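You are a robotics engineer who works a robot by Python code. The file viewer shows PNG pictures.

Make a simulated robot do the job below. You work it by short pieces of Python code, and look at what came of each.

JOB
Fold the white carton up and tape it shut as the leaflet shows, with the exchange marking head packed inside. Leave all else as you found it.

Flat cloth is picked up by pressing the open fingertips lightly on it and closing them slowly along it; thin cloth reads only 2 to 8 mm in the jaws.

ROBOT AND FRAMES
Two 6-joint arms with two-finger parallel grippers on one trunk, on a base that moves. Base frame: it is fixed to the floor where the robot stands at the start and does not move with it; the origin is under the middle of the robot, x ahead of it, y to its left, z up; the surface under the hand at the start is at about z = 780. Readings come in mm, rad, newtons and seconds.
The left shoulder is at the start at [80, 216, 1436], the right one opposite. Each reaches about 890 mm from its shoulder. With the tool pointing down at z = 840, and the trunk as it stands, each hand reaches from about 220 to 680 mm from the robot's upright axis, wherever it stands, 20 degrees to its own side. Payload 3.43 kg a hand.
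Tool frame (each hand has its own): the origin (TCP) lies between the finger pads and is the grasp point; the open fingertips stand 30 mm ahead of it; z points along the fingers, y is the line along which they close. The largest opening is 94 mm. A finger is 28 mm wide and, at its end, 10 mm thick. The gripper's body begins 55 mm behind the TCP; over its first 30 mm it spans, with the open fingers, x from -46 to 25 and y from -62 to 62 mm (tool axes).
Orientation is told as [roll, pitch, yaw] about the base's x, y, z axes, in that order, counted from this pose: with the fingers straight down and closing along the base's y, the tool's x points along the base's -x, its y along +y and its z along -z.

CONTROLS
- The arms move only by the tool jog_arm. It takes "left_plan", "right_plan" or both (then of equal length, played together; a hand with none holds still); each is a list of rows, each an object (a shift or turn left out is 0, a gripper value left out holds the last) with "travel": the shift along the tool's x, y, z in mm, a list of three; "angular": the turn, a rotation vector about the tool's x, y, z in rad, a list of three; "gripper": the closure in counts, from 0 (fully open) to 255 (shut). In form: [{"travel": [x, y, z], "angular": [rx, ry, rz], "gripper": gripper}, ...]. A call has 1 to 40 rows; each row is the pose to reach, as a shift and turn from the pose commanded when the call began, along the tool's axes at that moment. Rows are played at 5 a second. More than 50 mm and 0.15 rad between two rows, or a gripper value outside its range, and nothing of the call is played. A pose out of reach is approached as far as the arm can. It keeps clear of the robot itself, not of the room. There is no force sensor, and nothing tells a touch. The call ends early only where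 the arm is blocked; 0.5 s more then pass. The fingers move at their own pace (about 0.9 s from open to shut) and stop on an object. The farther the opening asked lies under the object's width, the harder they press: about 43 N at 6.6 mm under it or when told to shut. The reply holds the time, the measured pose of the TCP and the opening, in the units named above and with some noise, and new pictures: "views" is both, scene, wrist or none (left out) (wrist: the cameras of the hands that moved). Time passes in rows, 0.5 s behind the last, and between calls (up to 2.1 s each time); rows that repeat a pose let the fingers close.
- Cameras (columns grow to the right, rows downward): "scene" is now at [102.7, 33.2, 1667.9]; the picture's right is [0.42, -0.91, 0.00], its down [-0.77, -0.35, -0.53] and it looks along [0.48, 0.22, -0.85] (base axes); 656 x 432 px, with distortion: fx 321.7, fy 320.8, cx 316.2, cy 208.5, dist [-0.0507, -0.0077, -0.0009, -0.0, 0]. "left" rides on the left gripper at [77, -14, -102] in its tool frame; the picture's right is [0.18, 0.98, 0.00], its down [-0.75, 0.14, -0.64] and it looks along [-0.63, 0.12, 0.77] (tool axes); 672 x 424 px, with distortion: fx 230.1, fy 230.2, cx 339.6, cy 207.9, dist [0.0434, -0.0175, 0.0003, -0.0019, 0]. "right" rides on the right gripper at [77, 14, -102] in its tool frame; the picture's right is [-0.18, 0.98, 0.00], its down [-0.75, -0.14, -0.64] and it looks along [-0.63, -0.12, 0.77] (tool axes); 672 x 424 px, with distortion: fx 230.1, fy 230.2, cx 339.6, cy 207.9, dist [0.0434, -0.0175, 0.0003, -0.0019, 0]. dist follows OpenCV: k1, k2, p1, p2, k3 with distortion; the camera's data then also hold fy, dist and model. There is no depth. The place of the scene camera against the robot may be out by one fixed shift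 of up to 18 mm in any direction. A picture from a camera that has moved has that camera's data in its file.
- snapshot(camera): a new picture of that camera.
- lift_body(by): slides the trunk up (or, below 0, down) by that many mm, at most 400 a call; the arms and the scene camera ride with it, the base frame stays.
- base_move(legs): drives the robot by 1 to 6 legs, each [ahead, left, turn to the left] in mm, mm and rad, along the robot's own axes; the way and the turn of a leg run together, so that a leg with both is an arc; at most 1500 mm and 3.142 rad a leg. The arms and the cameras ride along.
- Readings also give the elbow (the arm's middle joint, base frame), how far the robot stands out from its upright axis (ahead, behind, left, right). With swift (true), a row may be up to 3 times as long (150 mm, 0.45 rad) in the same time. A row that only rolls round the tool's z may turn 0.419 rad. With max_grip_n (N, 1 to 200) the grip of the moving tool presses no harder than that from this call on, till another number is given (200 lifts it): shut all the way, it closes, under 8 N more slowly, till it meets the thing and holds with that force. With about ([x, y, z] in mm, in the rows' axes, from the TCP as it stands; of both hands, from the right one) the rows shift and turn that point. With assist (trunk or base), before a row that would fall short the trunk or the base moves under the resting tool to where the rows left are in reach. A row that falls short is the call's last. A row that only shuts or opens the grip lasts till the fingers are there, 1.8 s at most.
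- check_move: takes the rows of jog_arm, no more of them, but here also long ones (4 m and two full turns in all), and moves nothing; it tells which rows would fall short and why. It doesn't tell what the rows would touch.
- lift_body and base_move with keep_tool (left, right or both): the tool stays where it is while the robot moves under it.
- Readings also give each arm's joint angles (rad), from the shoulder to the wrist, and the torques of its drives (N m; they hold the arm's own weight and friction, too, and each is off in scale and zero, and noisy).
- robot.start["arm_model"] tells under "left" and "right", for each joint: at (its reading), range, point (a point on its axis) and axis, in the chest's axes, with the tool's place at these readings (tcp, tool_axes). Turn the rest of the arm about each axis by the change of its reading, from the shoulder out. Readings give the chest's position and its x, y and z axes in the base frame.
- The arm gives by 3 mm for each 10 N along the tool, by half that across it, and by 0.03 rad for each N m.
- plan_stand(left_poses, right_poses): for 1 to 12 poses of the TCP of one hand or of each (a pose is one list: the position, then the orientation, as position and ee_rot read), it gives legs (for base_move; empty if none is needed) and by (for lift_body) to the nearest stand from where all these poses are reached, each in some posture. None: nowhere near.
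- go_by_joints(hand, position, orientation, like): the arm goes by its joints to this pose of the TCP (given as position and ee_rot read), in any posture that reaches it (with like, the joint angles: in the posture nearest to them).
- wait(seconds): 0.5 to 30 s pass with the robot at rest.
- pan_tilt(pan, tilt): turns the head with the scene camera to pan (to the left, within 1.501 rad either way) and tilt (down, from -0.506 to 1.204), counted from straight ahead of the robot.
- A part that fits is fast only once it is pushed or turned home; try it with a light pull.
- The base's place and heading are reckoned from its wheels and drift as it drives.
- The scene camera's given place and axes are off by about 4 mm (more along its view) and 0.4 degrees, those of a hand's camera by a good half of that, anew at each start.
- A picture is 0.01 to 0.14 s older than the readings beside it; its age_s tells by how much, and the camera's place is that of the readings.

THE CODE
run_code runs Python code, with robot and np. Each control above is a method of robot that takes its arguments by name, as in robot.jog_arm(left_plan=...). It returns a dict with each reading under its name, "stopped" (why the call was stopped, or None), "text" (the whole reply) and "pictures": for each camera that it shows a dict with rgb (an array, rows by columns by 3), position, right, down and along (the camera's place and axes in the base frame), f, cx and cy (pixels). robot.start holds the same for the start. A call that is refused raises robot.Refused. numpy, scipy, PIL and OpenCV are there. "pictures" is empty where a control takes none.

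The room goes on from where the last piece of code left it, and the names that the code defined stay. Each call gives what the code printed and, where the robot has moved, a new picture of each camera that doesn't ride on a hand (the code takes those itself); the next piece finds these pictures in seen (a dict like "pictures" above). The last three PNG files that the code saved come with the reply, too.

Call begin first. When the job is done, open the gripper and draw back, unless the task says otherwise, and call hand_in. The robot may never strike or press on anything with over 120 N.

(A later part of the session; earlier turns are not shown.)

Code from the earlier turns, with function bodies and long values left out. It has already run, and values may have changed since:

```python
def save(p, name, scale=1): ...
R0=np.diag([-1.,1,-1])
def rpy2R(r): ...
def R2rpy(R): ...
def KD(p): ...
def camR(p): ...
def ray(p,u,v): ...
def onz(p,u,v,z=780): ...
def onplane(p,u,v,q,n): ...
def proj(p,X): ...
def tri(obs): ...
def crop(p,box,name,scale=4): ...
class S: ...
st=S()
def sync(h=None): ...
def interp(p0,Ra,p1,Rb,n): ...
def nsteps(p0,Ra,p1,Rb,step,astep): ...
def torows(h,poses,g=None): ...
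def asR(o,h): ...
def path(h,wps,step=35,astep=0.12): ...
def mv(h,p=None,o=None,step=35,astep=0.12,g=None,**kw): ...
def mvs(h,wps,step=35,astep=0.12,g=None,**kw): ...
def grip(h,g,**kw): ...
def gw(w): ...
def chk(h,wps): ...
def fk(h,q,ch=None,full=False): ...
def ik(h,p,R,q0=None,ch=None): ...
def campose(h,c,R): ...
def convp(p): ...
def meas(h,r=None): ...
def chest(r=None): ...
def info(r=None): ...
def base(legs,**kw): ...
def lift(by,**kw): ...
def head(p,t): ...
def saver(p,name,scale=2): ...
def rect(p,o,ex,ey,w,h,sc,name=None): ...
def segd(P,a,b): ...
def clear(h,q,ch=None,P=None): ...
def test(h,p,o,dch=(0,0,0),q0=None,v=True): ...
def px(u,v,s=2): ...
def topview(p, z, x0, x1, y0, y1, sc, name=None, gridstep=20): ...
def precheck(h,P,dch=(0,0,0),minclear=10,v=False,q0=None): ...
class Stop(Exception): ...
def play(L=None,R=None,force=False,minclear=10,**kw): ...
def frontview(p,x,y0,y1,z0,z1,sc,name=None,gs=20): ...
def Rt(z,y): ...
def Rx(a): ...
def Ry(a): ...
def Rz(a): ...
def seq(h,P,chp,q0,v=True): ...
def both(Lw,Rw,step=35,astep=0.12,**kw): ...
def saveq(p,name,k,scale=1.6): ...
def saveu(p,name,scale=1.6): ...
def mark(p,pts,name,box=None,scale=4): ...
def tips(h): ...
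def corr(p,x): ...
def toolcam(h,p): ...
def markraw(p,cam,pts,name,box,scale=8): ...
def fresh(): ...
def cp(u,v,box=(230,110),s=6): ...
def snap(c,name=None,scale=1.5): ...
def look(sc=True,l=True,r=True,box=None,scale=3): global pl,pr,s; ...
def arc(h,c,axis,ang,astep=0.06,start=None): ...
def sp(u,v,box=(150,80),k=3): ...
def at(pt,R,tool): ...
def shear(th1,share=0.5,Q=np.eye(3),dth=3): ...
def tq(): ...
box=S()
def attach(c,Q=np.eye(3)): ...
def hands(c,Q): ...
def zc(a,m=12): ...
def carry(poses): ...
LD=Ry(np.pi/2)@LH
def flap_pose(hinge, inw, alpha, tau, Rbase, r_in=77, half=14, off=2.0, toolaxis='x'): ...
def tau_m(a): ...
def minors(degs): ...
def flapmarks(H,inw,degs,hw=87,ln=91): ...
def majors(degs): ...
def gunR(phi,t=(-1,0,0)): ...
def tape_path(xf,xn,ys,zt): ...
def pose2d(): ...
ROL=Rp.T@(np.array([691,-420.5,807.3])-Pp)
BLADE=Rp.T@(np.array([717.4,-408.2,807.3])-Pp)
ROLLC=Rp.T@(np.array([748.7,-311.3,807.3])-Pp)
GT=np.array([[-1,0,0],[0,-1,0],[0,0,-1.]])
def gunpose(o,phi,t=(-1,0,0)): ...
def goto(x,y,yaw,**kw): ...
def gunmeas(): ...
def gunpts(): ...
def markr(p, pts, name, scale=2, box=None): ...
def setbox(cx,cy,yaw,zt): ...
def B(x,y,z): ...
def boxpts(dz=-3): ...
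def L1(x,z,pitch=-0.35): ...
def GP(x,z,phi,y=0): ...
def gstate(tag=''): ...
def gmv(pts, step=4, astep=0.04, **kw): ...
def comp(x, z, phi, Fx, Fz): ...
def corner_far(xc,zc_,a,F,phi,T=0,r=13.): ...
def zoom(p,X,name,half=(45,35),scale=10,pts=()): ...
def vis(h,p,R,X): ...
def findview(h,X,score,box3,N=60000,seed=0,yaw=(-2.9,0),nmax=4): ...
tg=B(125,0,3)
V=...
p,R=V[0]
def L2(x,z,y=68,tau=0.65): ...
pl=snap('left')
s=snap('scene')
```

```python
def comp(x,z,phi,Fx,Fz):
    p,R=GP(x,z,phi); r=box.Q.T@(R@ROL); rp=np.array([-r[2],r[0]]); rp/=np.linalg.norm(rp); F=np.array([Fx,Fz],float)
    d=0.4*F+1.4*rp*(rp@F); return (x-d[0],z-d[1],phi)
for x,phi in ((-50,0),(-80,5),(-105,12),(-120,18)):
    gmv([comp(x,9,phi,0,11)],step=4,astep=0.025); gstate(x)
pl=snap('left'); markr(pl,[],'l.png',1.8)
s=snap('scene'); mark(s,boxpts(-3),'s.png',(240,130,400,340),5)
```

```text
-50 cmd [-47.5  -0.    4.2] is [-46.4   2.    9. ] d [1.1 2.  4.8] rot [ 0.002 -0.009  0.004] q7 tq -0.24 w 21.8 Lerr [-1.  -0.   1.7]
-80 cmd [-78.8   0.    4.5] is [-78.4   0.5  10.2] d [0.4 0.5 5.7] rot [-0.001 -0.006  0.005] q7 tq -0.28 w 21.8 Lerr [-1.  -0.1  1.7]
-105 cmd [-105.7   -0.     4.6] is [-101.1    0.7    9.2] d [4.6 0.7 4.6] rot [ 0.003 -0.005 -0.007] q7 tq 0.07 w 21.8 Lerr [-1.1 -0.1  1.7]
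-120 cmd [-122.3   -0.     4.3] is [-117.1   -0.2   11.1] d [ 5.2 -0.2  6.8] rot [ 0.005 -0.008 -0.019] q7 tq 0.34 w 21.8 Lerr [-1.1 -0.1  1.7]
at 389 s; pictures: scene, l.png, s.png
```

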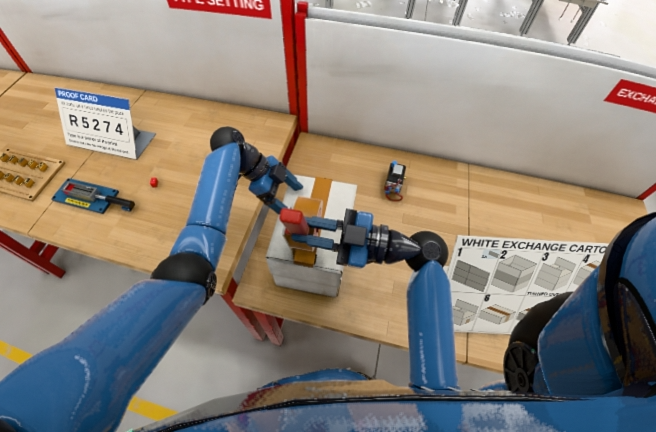

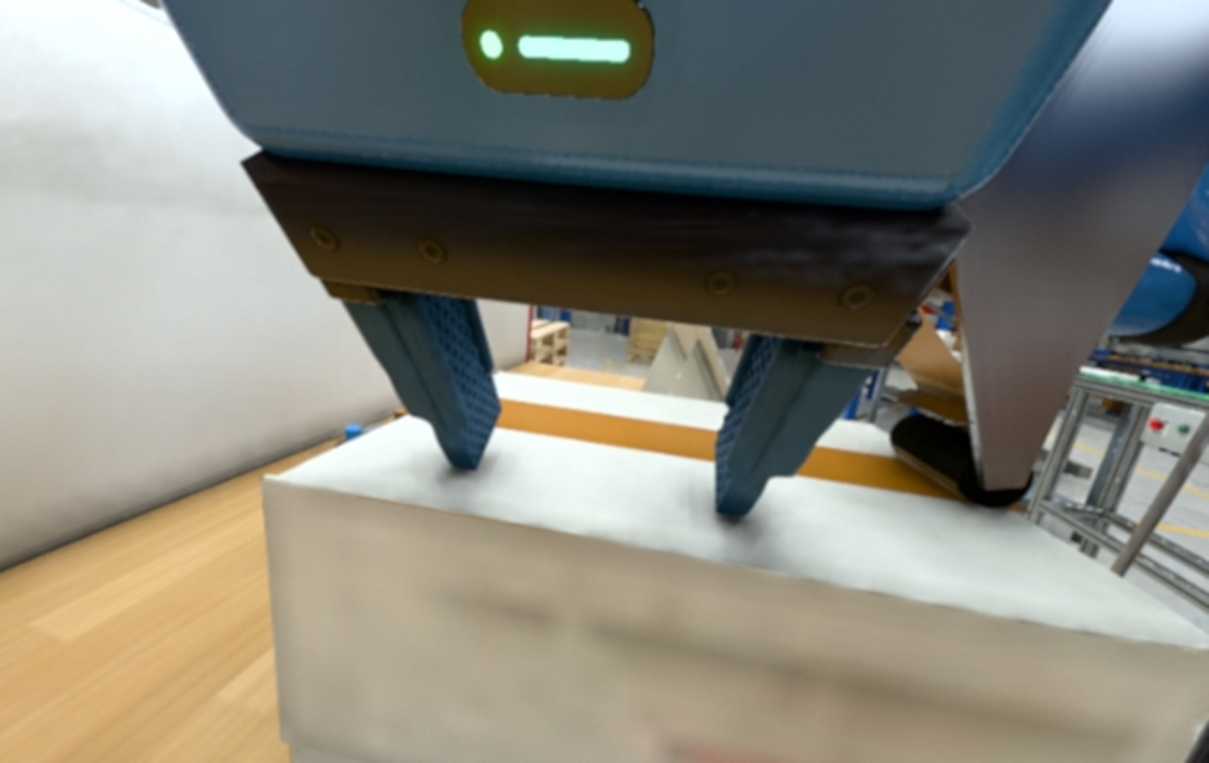

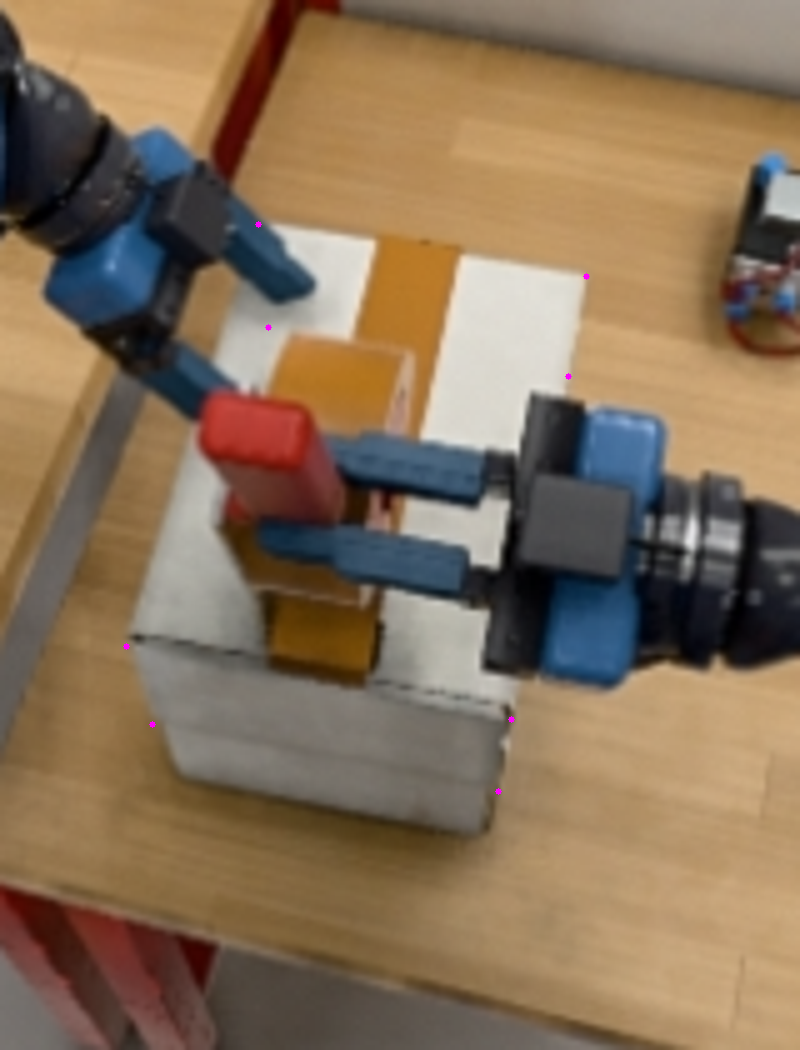

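```python
def corner_near(xc,zc_,a,F,phi,r=13.):
    a=np.radians(a); n=np.array([np.cos(a),np.sin(a)])
    return comp(xc+r*n[0],zc_+r*n[1],phi,*(F*n))
for a,F,phi in ((90,9,24),(112,8,32),(135,7,40),(158,6.5,47),(180,6,53)):
    gmv([corner_near(-128.5,-4.5,a,F,phi)],step=2.5,astep=0.025); gstate(a)
pl=snap('left'); markr(pl,[],'l.png',1.8)
s=snap('scene'); crop(s,(220,150,440,400),'s.png',4)
```

```text
90 cmd [-131.6    0.     4.1] is [-126.1    0.    10. ] d [5.5 0.  5.9] rot [ 0.006 -0.008 -0.022] q7 tq 0.37 w 21.8 Lerr [-1.1 -0.1  1.7]
112 cmd [-132.3   -0.     4.5] is [-128.4   -0.2   10.8] d [ 3.9 -0.2  6.3] rot [ 0.003 -0.005 -0.019] q7 tq 0.24 w 21.8 Lerr [-1.1 -0.1  1.7]
135 cmd [-133.6   -0.     4. ] is [-129.6   -0.7   10.7] d [ 4.  -0.7  6.7] rot [ 0.005 -0.005 -0.028] q7 tq 0.53 w 21.8 Lerr [-1.1 -0.1  1.7]
158 cmd [-134.5   -0.     2.2] is [-129.     0.9   11.7] d [5.5 0.9 9.4] rot [ 0.002 -0.007 -0.033] q7 tq 0.71 w 21.8 Lerr [-1.1 -0.1  1.7]
180 cmd [-134.7    0.    -0.3] is [-128.7    1.    11. ] d [ 6.   1.  11.3] rot [ 0.001 -0.007 -0.044] q7 tq 0.8 w 21.8 Lerr [-1.1 -0.1  1.7]
at 396 s; pictures: scene, l.png, s.png
```

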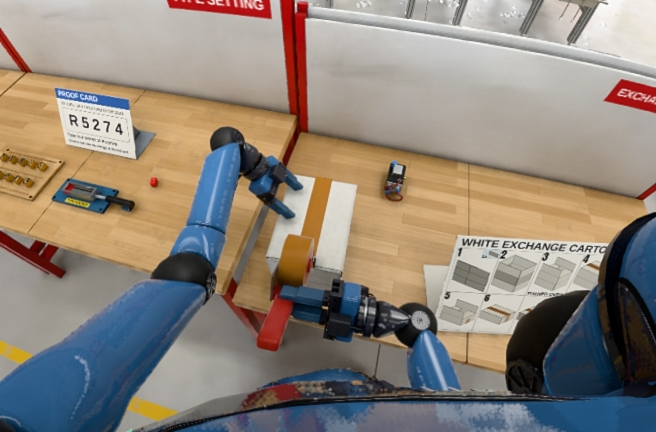

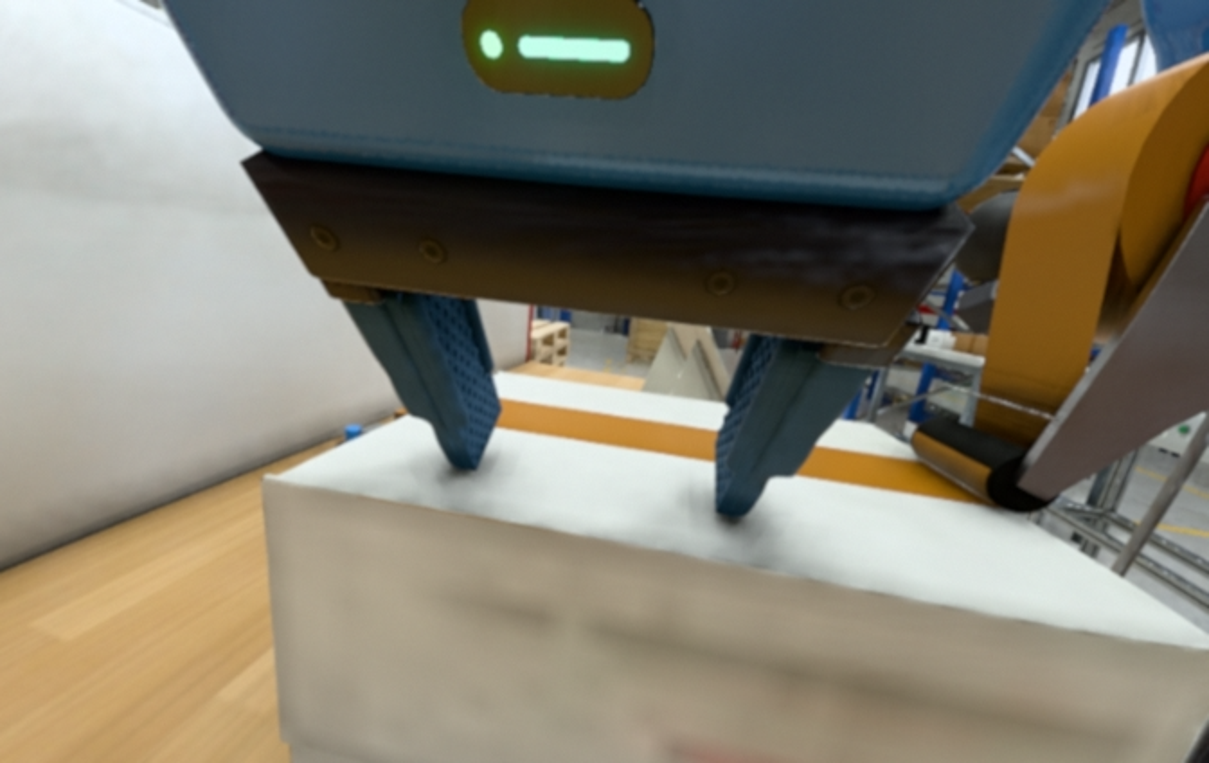

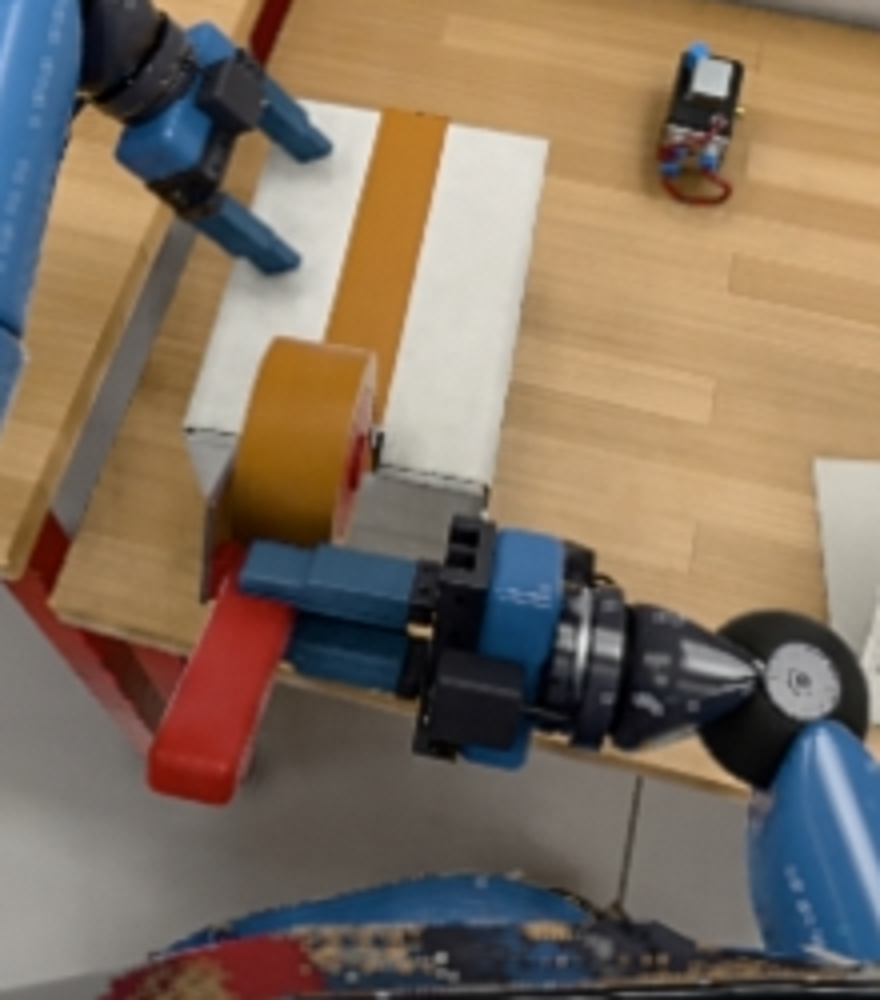

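```python
for p in ((-138,1.5,53),(-141,1,53),(-144,-1,53),(-145,-5,53),(-143,-10,53)):
    gmv([p],step=2); gstate()
s=snap('scene'); crop(s,(220,150,440,400),'s.png',4)
pl=snap('left'); markr(pl,[],'l.png',1.8)
```

```text
cmd [-138.     0.     1.5] is [-139.8   -0.8    4.9] d [-1.8 -0.8  3.4] rot [-0.003 -0.003  0.   ] q7 tq -0.1 w 21.8 Lerr [-1.3 -0.   1.8]
 cmd [-141.    0.    1.] is [-139.6   -0.8    4.8] d [ 1.4 -0.8  3.8] rot [-0.002 -0.001 -0.004] q7 tq 0.09 w 21.8 Lerr [-1.2 -0.1  1.7]
 cmd [-144.    0.   -1.] is [-145.2   -1.7   -0.8] d [-1.2 -1.7  0.2] rot [-0.006  0.     0.013] q7 tq -0.34 w 21.8 Lerr [-1.1 -0.1  1.7]
 cmd [-145.    0.   -5.] is [-145.6   -1.1   -4.9] d [-0.6 -1.1  0.1] rot [-0.006  0.     0.015] q7 tq -0.47 w 21.8 Lerr [-0.4  0.   1.7]
 cmd [-143.    0.  -10.] is [-144.7   -1.    -9.6] d [-1.7 -1.   0.4] rot [-0.006 -0.001  0.018] q7 tq -0.56 w 21.8 Lerr [-1.3  0.7  2.6]
at 400 s; pictures: scene, s.png, l.png
```

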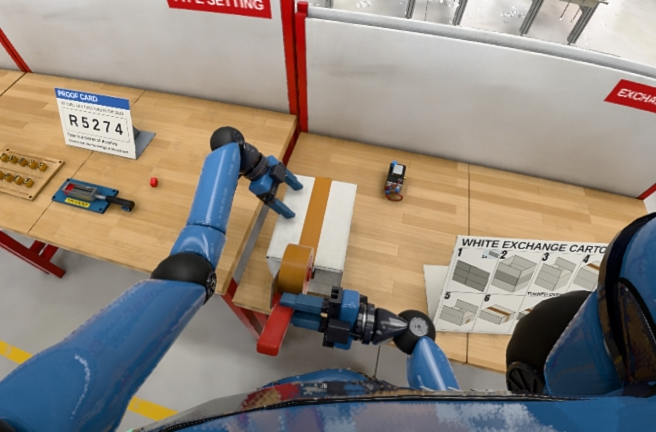

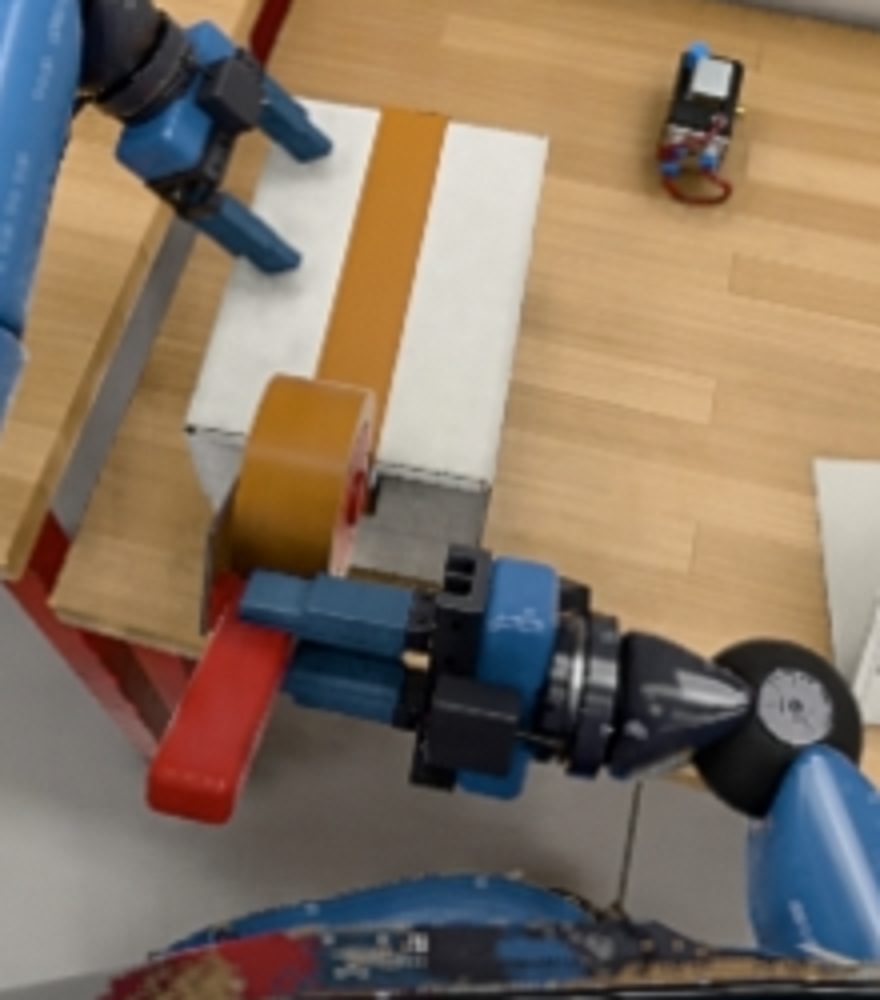

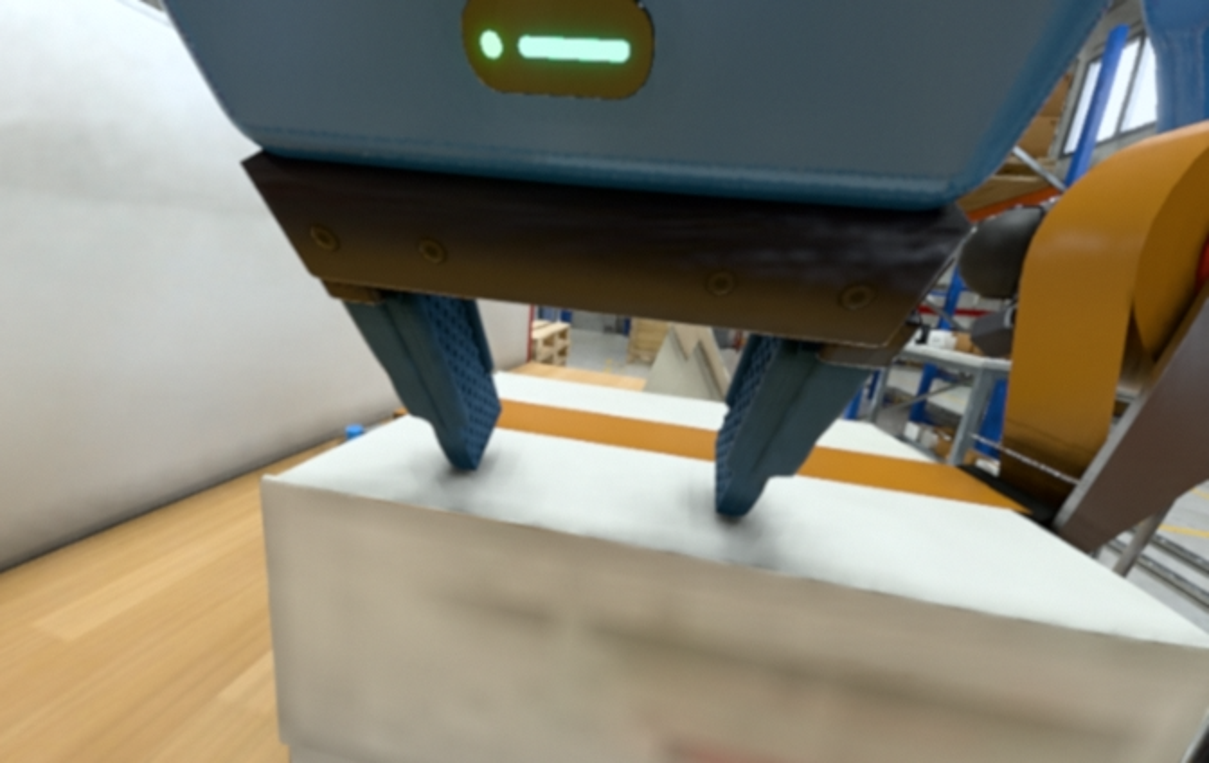

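```python
for z in (-10,-25,-45,-63):
    gmv([comp(-144,z,53,-5.5,0)],step=3); gstate(z)
s=snap('scene'); crop(s,(220,150,440,400),'s.png',4)
pl=snap('left'); markr(pl,[],'l.png',1.8)
```

```text
-10 cmd [-137.8    0.    -6.2] is [-141.6   -1.7   -9. ] d [-3.8 -1.7 -2.8] rot [-0.009 -0.001  0.027] q7 tq -0.7 w 21.8 Lerr [-0.8  0.9  2.7]
-25 cmd [-137.8    0.   -21.2] is [-139.6   -0.5  -22.4] d [-1.8 -0.5 -1.2] rot [-0.004 -0.001  0.02 ] q7 tq -0.67 w 21.8 Lerr [-0.9  0.8  2.6]
-45 cmd [-137.8    0.   -41.2] is [-139.9   -0.7  -41.9] d [-2.1 -0.7 -0.8] rot [-0.006 -0.001  0.02 ] q7 tq -0.55 w 21.8 Lerr [-0.9  0.8  2.6]
-63 cmd [-137.8    0.   -59.2] is [-141.1   -1.7  -60. ] d [-3.3 -1.7 -0.9] rot [-0.006 -0.001  0.019] q7 tq -0.57 w 21.8 Lerr [-0.9  0.8  2.6]
at 406 s; pictures: scene, s.png, l.png
```

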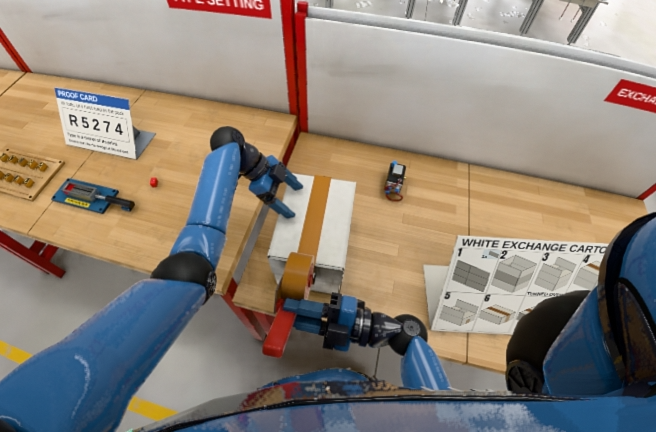

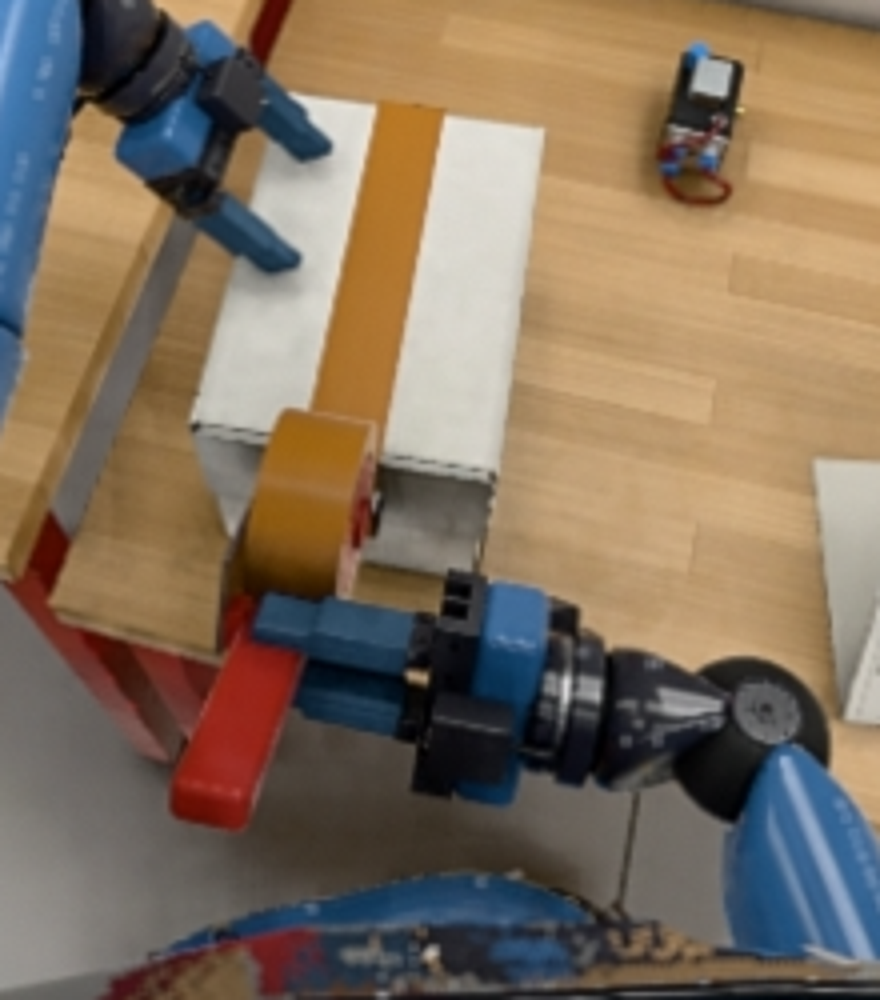

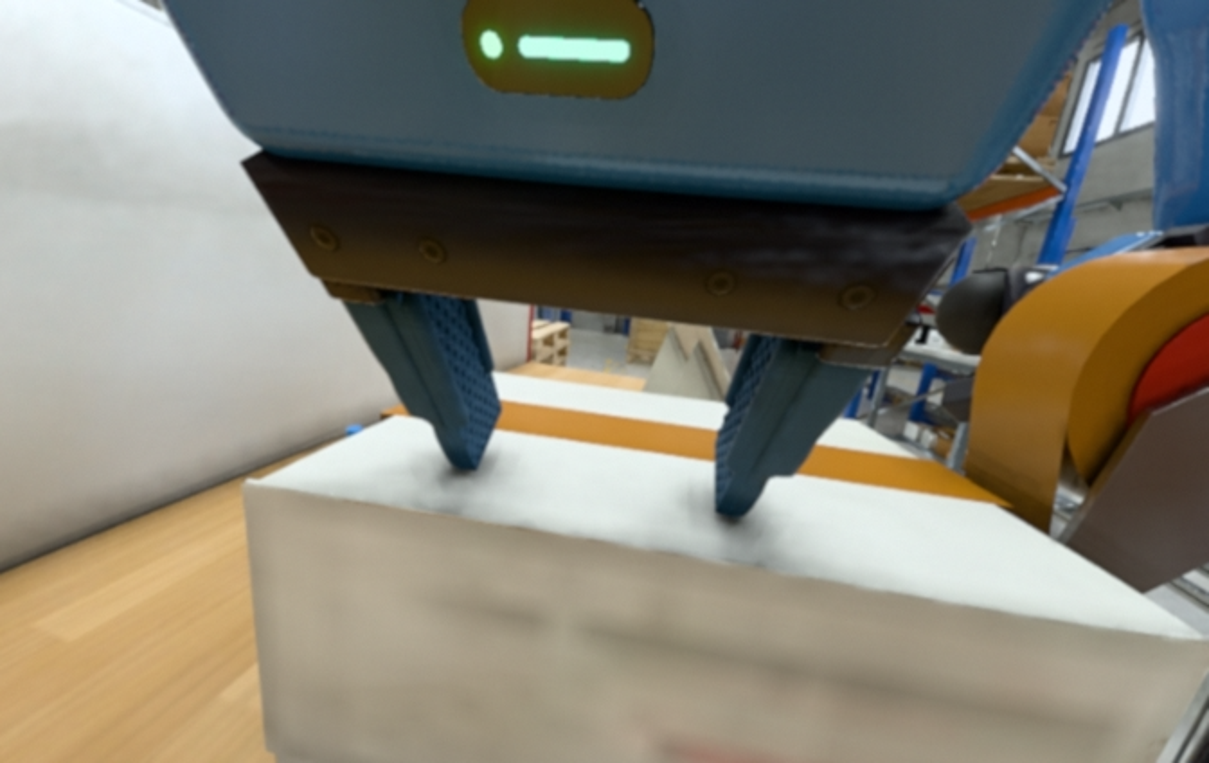

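```python
mvs('left',[L2(30,10),L2(20,50,y=90)],step=8); gstate()
tg=B(-128,0,-45)
V=findview('left',[B(-128,0,-5),B(-128,0,-80)],lambda cam,p,R: -np.linalg.norm(cam-[270,350,1000]) if (p+R[:,2]*30)[1]>300 and cam[2]>930 and p[2]>960 else None,[(250,450),(310,420),(960,1080)],N=30000,yaw=(-2.2,-0.3))
```

```text
cmd [-137.8    0.   -59.2] is [-135.3   -2.2  -57.6] d [ 2.4 -2.2  1.6] rot [-0.006  0.001  0.   ] q7 tq -0.32 w 21.8 Lerr [ 0.5 -0.2 -0.5]
-28.5 [365. 321. 963.] [-0.53 -0.56 -0.12] [-0.06  0.11  0.    1.65  0.73 -1.56 -0.6 ] cam [260. 386. 996.]
-30.4 [377. 337. 964.] [-0.19 -0.58 -0.31] [-0.13  0.09  0.    1.74  0.49 -1.47 -0.65] cam [ 269.  391. 1005.]
-32.1 [364. 312. 972.] [-0.13 -0.47 -0.41] [-0.22  0.09  0.    1.8   0.38 -1.58 -0.61] cam [ 264.  370. 1027.]
-33.5 [400. 326. 985.] [ 0.11 -0.8  -0.64] [-0.15  0.04  0.    1.78  0.57 -1.24 -0.92] cam [ 292.  392. 1001.]
at 409 s; pictures: scene
```

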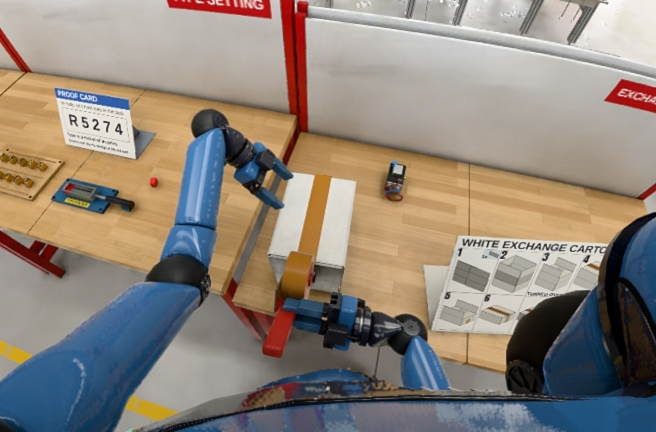

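```python
import inspect
print(info() if 'info' in globals() else None)
print(st.g)
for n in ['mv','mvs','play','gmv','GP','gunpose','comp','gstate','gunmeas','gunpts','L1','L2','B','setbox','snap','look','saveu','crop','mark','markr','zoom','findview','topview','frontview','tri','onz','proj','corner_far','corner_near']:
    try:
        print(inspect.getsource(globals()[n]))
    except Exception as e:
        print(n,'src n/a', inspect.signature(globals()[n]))
print(ROL,BLADE,ROLLC)
print(V)
```

```text
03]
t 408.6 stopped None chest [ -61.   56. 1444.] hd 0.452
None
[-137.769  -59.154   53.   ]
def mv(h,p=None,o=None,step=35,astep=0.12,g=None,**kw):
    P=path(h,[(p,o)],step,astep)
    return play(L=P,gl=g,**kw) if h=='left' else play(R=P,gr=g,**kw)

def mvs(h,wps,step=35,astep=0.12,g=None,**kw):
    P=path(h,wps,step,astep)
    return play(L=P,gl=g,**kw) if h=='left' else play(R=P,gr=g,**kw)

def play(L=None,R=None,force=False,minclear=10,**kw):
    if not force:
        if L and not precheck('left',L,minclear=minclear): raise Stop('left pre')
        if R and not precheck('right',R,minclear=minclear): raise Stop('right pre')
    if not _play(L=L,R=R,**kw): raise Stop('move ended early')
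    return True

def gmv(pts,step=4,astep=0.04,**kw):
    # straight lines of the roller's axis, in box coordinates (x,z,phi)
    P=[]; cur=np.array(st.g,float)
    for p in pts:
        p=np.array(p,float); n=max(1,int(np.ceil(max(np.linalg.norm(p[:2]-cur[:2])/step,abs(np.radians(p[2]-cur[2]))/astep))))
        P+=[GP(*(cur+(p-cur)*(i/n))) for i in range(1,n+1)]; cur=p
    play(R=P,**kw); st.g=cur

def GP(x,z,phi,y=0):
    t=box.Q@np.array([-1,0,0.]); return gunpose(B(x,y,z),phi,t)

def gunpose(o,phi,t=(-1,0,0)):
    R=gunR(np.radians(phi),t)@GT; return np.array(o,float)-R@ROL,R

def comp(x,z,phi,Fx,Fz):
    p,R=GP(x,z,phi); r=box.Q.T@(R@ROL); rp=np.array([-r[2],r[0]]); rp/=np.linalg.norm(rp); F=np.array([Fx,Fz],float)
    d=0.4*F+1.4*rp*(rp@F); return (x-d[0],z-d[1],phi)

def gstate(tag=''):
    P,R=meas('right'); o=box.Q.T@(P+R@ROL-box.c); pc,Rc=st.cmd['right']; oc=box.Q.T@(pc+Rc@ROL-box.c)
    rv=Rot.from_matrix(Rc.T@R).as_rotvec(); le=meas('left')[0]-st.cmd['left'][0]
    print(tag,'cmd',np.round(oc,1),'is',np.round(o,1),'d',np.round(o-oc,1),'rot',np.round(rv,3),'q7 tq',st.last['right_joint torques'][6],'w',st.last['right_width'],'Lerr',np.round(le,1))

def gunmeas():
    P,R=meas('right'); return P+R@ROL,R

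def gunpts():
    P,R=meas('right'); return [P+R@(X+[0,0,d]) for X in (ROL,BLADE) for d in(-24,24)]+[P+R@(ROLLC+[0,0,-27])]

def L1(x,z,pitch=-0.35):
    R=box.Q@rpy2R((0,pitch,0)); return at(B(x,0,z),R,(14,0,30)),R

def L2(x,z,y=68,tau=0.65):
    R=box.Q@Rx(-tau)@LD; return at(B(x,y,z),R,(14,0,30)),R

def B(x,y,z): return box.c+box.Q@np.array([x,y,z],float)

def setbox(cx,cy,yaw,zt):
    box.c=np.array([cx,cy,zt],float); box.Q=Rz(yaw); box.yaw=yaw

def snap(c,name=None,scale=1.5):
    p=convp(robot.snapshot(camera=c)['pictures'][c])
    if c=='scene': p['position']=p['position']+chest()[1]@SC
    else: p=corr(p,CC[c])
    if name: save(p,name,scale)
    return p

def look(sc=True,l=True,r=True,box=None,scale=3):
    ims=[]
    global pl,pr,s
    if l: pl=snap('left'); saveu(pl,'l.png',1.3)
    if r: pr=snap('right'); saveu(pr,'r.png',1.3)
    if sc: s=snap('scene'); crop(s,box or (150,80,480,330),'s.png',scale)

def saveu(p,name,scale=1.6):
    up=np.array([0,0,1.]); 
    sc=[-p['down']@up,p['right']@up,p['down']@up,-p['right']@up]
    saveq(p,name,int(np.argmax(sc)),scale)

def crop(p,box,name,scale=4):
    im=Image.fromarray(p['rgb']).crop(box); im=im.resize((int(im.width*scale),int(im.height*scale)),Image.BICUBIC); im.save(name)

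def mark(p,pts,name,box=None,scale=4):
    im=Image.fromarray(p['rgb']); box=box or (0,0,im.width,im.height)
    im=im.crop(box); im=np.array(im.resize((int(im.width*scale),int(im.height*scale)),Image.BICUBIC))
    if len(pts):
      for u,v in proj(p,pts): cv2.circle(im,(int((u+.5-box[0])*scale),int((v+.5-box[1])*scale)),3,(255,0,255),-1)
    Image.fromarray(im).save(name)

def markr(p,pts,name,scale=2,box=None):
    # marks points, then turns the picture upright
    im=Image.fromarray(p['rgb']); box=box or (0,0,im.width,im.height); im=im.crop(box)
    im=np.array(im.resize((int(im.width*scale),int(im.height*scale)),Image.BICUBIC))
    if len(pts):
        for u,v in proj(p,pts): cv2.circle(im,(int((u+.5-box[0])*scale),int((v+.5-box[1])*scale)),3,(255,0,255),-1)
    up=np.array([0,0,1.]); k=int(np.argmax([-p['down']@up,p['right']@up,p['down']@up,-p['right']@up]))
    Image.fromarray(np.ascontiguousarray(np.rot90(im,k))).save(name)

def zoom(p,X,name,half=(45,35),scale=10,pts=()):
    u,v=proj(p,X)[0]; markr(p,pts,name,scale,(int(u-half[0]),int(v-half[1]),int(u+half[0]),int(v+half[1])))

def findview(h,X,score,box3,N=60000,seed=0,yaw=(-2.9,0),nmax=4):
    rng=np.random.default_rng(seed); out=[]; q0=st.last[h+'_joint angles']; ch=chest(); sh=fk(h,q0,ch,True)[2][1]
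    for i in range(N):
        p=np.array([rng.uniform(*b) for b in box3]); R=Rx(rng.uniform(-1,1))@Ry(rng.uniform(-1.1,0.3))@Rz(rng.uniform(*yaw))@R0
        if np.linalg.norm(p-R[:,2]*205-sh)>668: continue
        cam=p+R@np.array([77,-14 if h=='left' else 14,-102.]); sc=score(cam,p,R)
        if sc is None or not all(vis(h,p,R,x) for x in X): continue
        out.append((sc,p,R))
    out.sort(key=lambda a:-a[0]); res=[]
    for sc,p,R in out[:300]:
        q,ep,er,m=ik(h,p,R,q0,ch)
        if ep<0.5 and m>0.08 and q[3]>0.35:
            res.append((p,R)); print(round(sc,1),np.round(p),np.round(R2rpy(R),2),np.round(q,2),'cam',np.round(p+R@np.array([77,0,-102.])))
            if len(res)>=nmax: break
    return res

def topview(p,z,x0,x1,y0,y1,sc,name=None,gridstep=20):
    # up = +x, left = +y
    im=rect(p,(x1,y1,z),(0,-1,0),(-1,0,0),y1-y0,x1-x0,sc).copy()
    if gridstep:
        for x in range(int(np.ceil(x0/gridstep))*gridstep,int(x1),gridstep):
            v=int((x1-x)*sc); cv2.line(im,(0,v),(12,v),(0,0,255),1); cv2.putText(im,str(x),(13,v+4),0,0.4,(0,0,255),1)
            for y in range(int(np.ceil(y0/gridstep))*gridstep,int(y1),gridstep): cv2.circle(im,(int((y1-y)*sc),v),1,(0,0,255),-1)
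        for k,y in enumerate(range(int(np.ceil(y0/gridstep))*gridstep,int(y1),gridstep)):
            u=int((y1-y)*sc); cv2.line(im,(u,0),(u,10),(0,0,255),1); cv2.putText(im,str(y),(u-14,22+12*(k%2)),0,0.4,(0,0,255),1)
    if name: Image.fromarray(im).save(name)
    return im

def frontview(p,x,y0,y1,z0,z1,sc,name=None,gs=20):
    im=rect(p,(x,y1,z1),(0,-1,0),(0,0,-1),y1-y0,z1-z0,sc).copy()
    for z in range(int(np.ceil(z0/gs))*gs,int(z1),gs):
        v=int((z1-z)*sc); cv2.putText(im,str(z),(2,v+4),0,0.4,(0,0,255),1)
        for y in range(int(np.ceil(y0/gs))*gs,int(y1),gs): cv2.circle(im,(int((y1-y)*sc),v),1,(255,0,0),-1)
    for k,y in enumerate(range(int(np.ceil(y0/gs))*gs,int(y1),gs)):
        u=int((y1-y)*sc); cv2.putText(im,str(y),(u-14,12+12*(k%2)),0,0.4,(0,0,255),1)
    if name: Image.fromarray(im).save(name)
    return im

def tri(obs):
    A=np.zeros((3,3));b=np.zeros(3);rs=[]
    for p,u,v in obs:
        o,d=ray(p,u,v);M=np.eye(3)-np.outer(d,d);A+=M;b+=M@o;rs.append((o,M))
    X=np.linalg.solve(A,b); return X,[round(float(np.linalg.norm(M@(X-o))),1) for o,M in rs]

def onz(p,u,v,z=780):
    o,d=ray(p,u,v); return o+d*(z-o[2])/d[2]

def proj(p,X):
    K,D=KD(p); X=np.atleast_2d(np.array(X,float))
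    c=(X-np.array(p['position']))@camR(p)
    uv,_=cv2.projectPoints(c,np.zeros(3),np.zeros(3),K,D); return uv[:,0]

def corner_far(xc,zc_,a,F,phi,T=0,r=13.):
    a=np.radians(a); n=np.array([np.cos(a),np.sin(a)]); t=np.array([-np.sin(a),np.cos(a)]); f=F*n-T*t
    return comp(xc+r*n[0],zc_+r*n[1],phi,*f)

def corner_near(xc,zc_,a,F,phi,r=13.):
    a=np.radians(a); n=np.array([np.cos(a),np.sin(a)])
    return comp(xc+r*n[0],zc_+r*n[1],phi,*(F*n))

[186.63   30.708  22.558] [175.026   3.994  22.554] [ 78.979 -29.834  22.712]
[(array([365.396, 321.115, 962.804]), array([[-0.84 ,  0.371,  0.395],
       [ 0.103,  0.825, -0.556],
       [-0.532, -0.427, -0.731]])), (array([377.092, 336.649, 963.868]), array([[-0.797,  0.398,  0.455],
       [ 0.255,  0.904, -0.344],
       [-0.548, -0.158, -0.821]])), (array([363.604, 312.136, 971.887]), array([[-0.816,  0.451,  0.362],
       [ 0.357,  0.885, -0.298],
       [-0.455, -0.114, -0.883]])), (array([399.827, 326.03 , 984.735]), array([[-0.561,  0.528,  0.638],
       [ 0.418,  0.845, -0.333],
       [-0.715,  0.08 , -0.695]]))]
at 409 s; pictures: none, as the robot has not moved
```

```python
look()
print(meas('left'),meas('right')); print(box.c,box.yaw); gstate()
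print(GT)
```

```text
(array([ 475.196,  285.138, 1056.9  ]), array([[-0.039,  0.999,  0.032],
       [ 0.798,  0.051, -0.6  ],
       [-0.601,  0.002, -0.799]])) (array([ 195.213,  150.194, 1054.4  ]), array([[ 0.798, -0.601, -0.052],
       [ 0.038, -0.035,  0.999],
       [-0.602, -0.798, -0.005]]))
[459.5 187.5 975. ] 0.048869219055841226
 cmd [-137.8    0.   -59.2] is [-135.3   -2.2  -57.6] d [ 2.4 -2.2  1.6] rot [-0.006  0.001  0.   ] q7 tq -0.32 w 21.8 Lerr [ 0.5 -0.2 -0.5]
[[-1.  0.  0.]
 [ 0. -1.  0.]
 [ 0.  0. -1.]]
at 409 s; pictures: l.png, r.png, s.png
```

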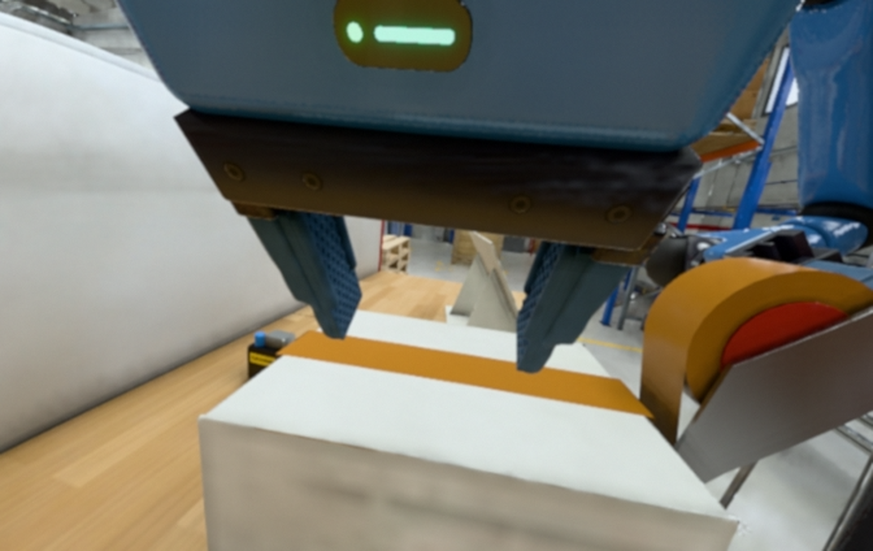

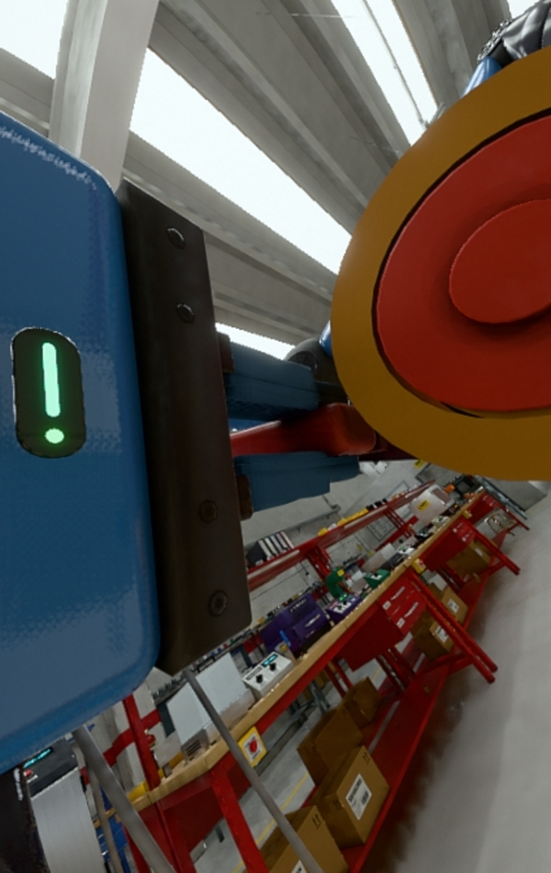

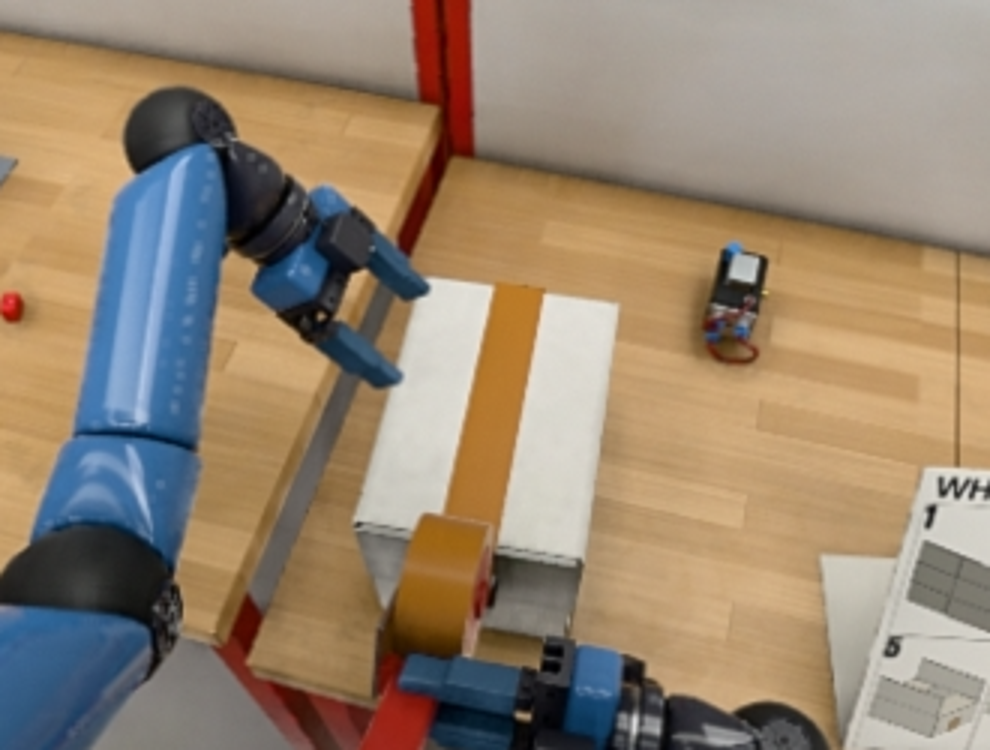

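```python
grip('left',255)
p,R=V[0]
mvs('left',[(p+np.array([30,15,80]),R),(p+np.array([0,5,0]),R)],step=25,astep=0.1)
pl=snap('left'); saveu(pl,'l.png',2)
zoom(pl,B(-130,0,-40),'z.png',half=(70,70),scale=7)
```

```text
at 414 s; pictures: scene, l.png, z.png
```

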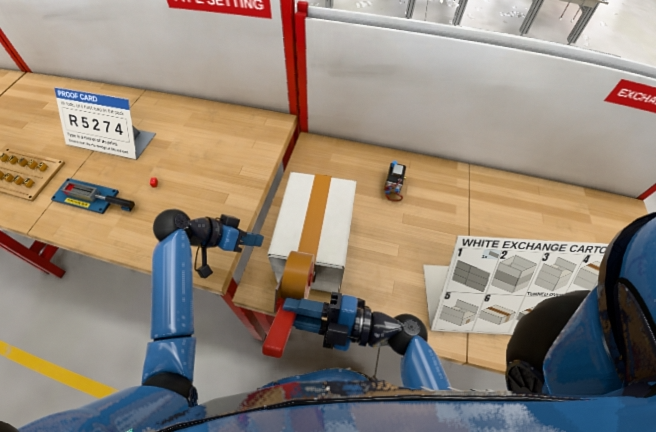

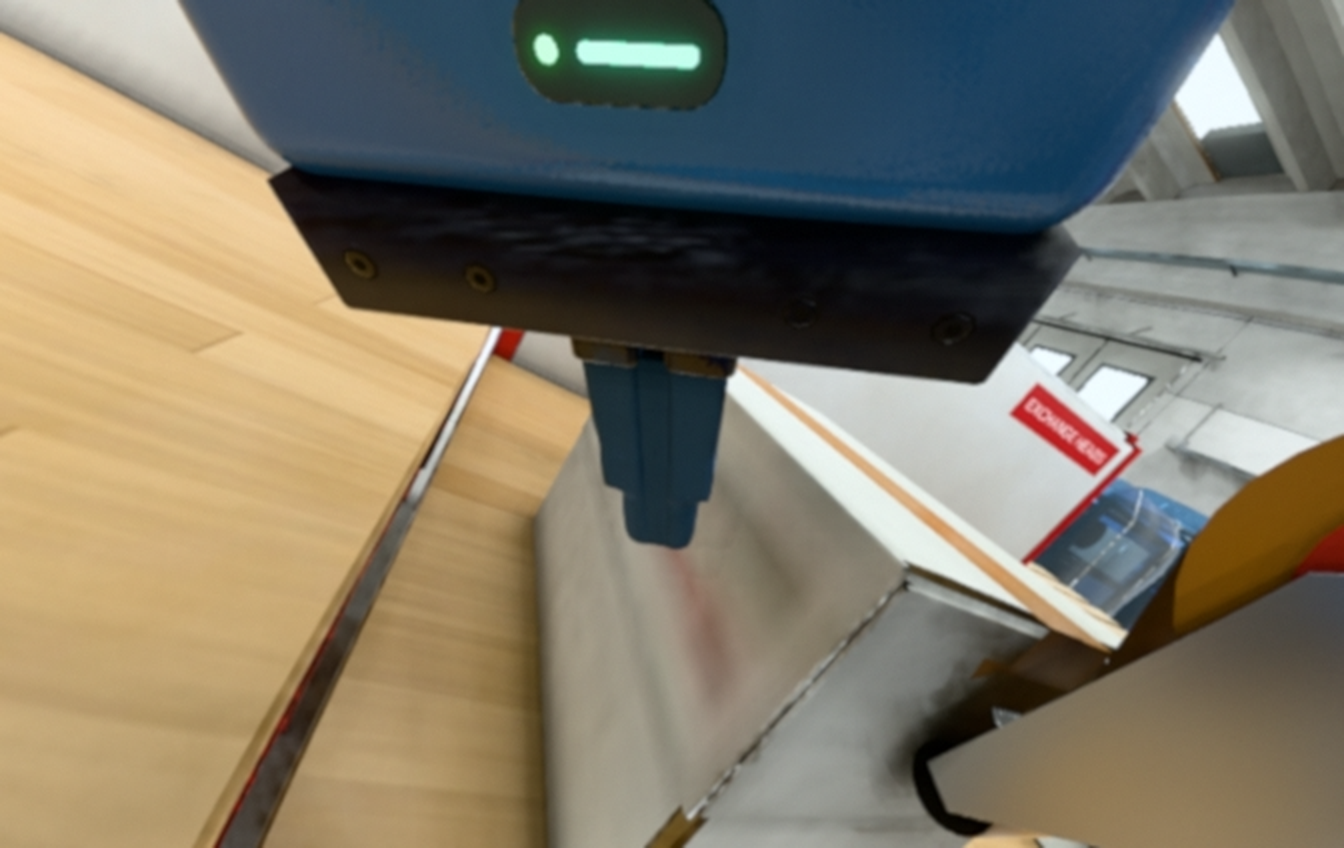

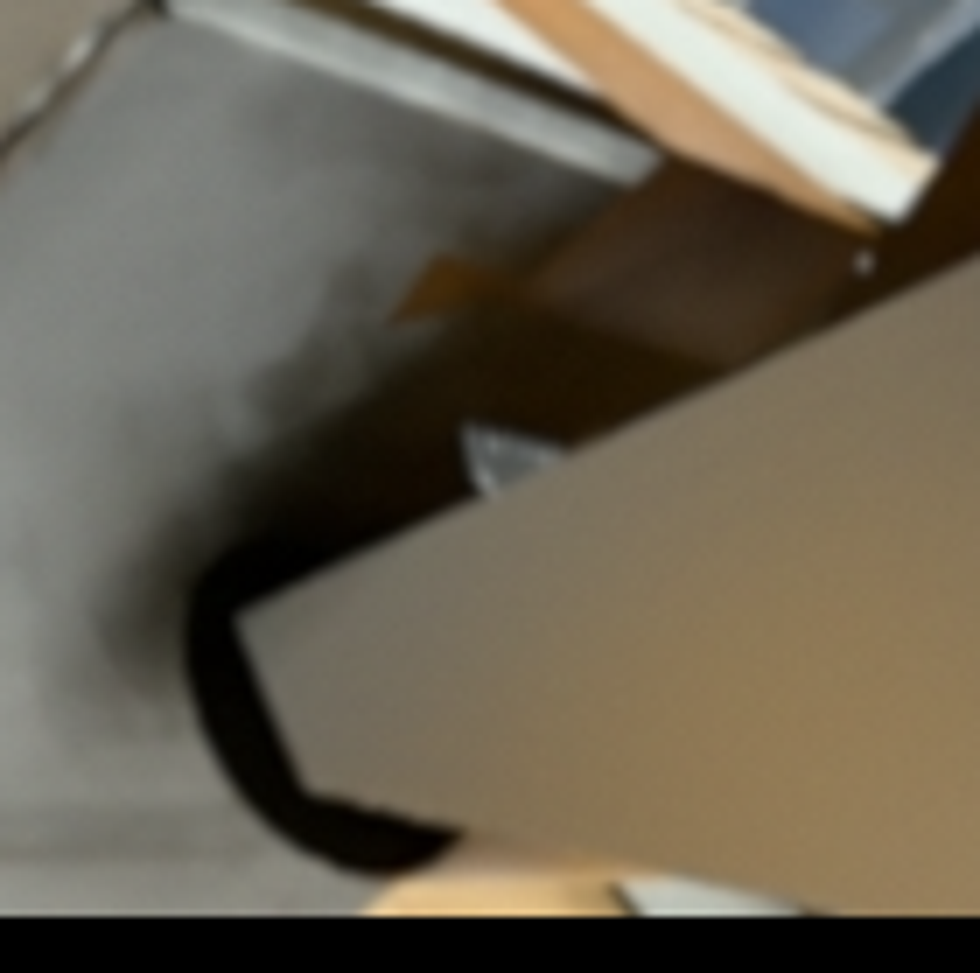

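```python
def avgsnap(c,n=4):
    ps=[snap(c) for i in range(n)]
    p=dict(ps[-1]); p['rgb']=np.mean([q['rgb'].astype(float) for q in ps],0).round().astype(np.uint8); return p
def gam(p,g=0.5):
    q=dict(p); q['rgb']=(255*(p['rgb']/255.)**g).astype(np.uint8); return q
pl=avgsnap('left')
xw=-124
pts=[B(xw,y,z) for y in (24,) for z in (0,-20,-40,-60)]+[B(xw,92,0),B(xw,92,-60)]
zoom(gam(pl,0.45),B(-130,0,-35),'z.png',half=(60,60),scale=8,pts=pts+gunpts())
zoom(gam(pl,0.45),B(-130,0,-35),'z2.png',half=(60,60),scale=8)
print(pl['position'])
```

```text
[ 254.285  379.686 1001.286]
at 414 s; pictures: z.png, z2.png
```

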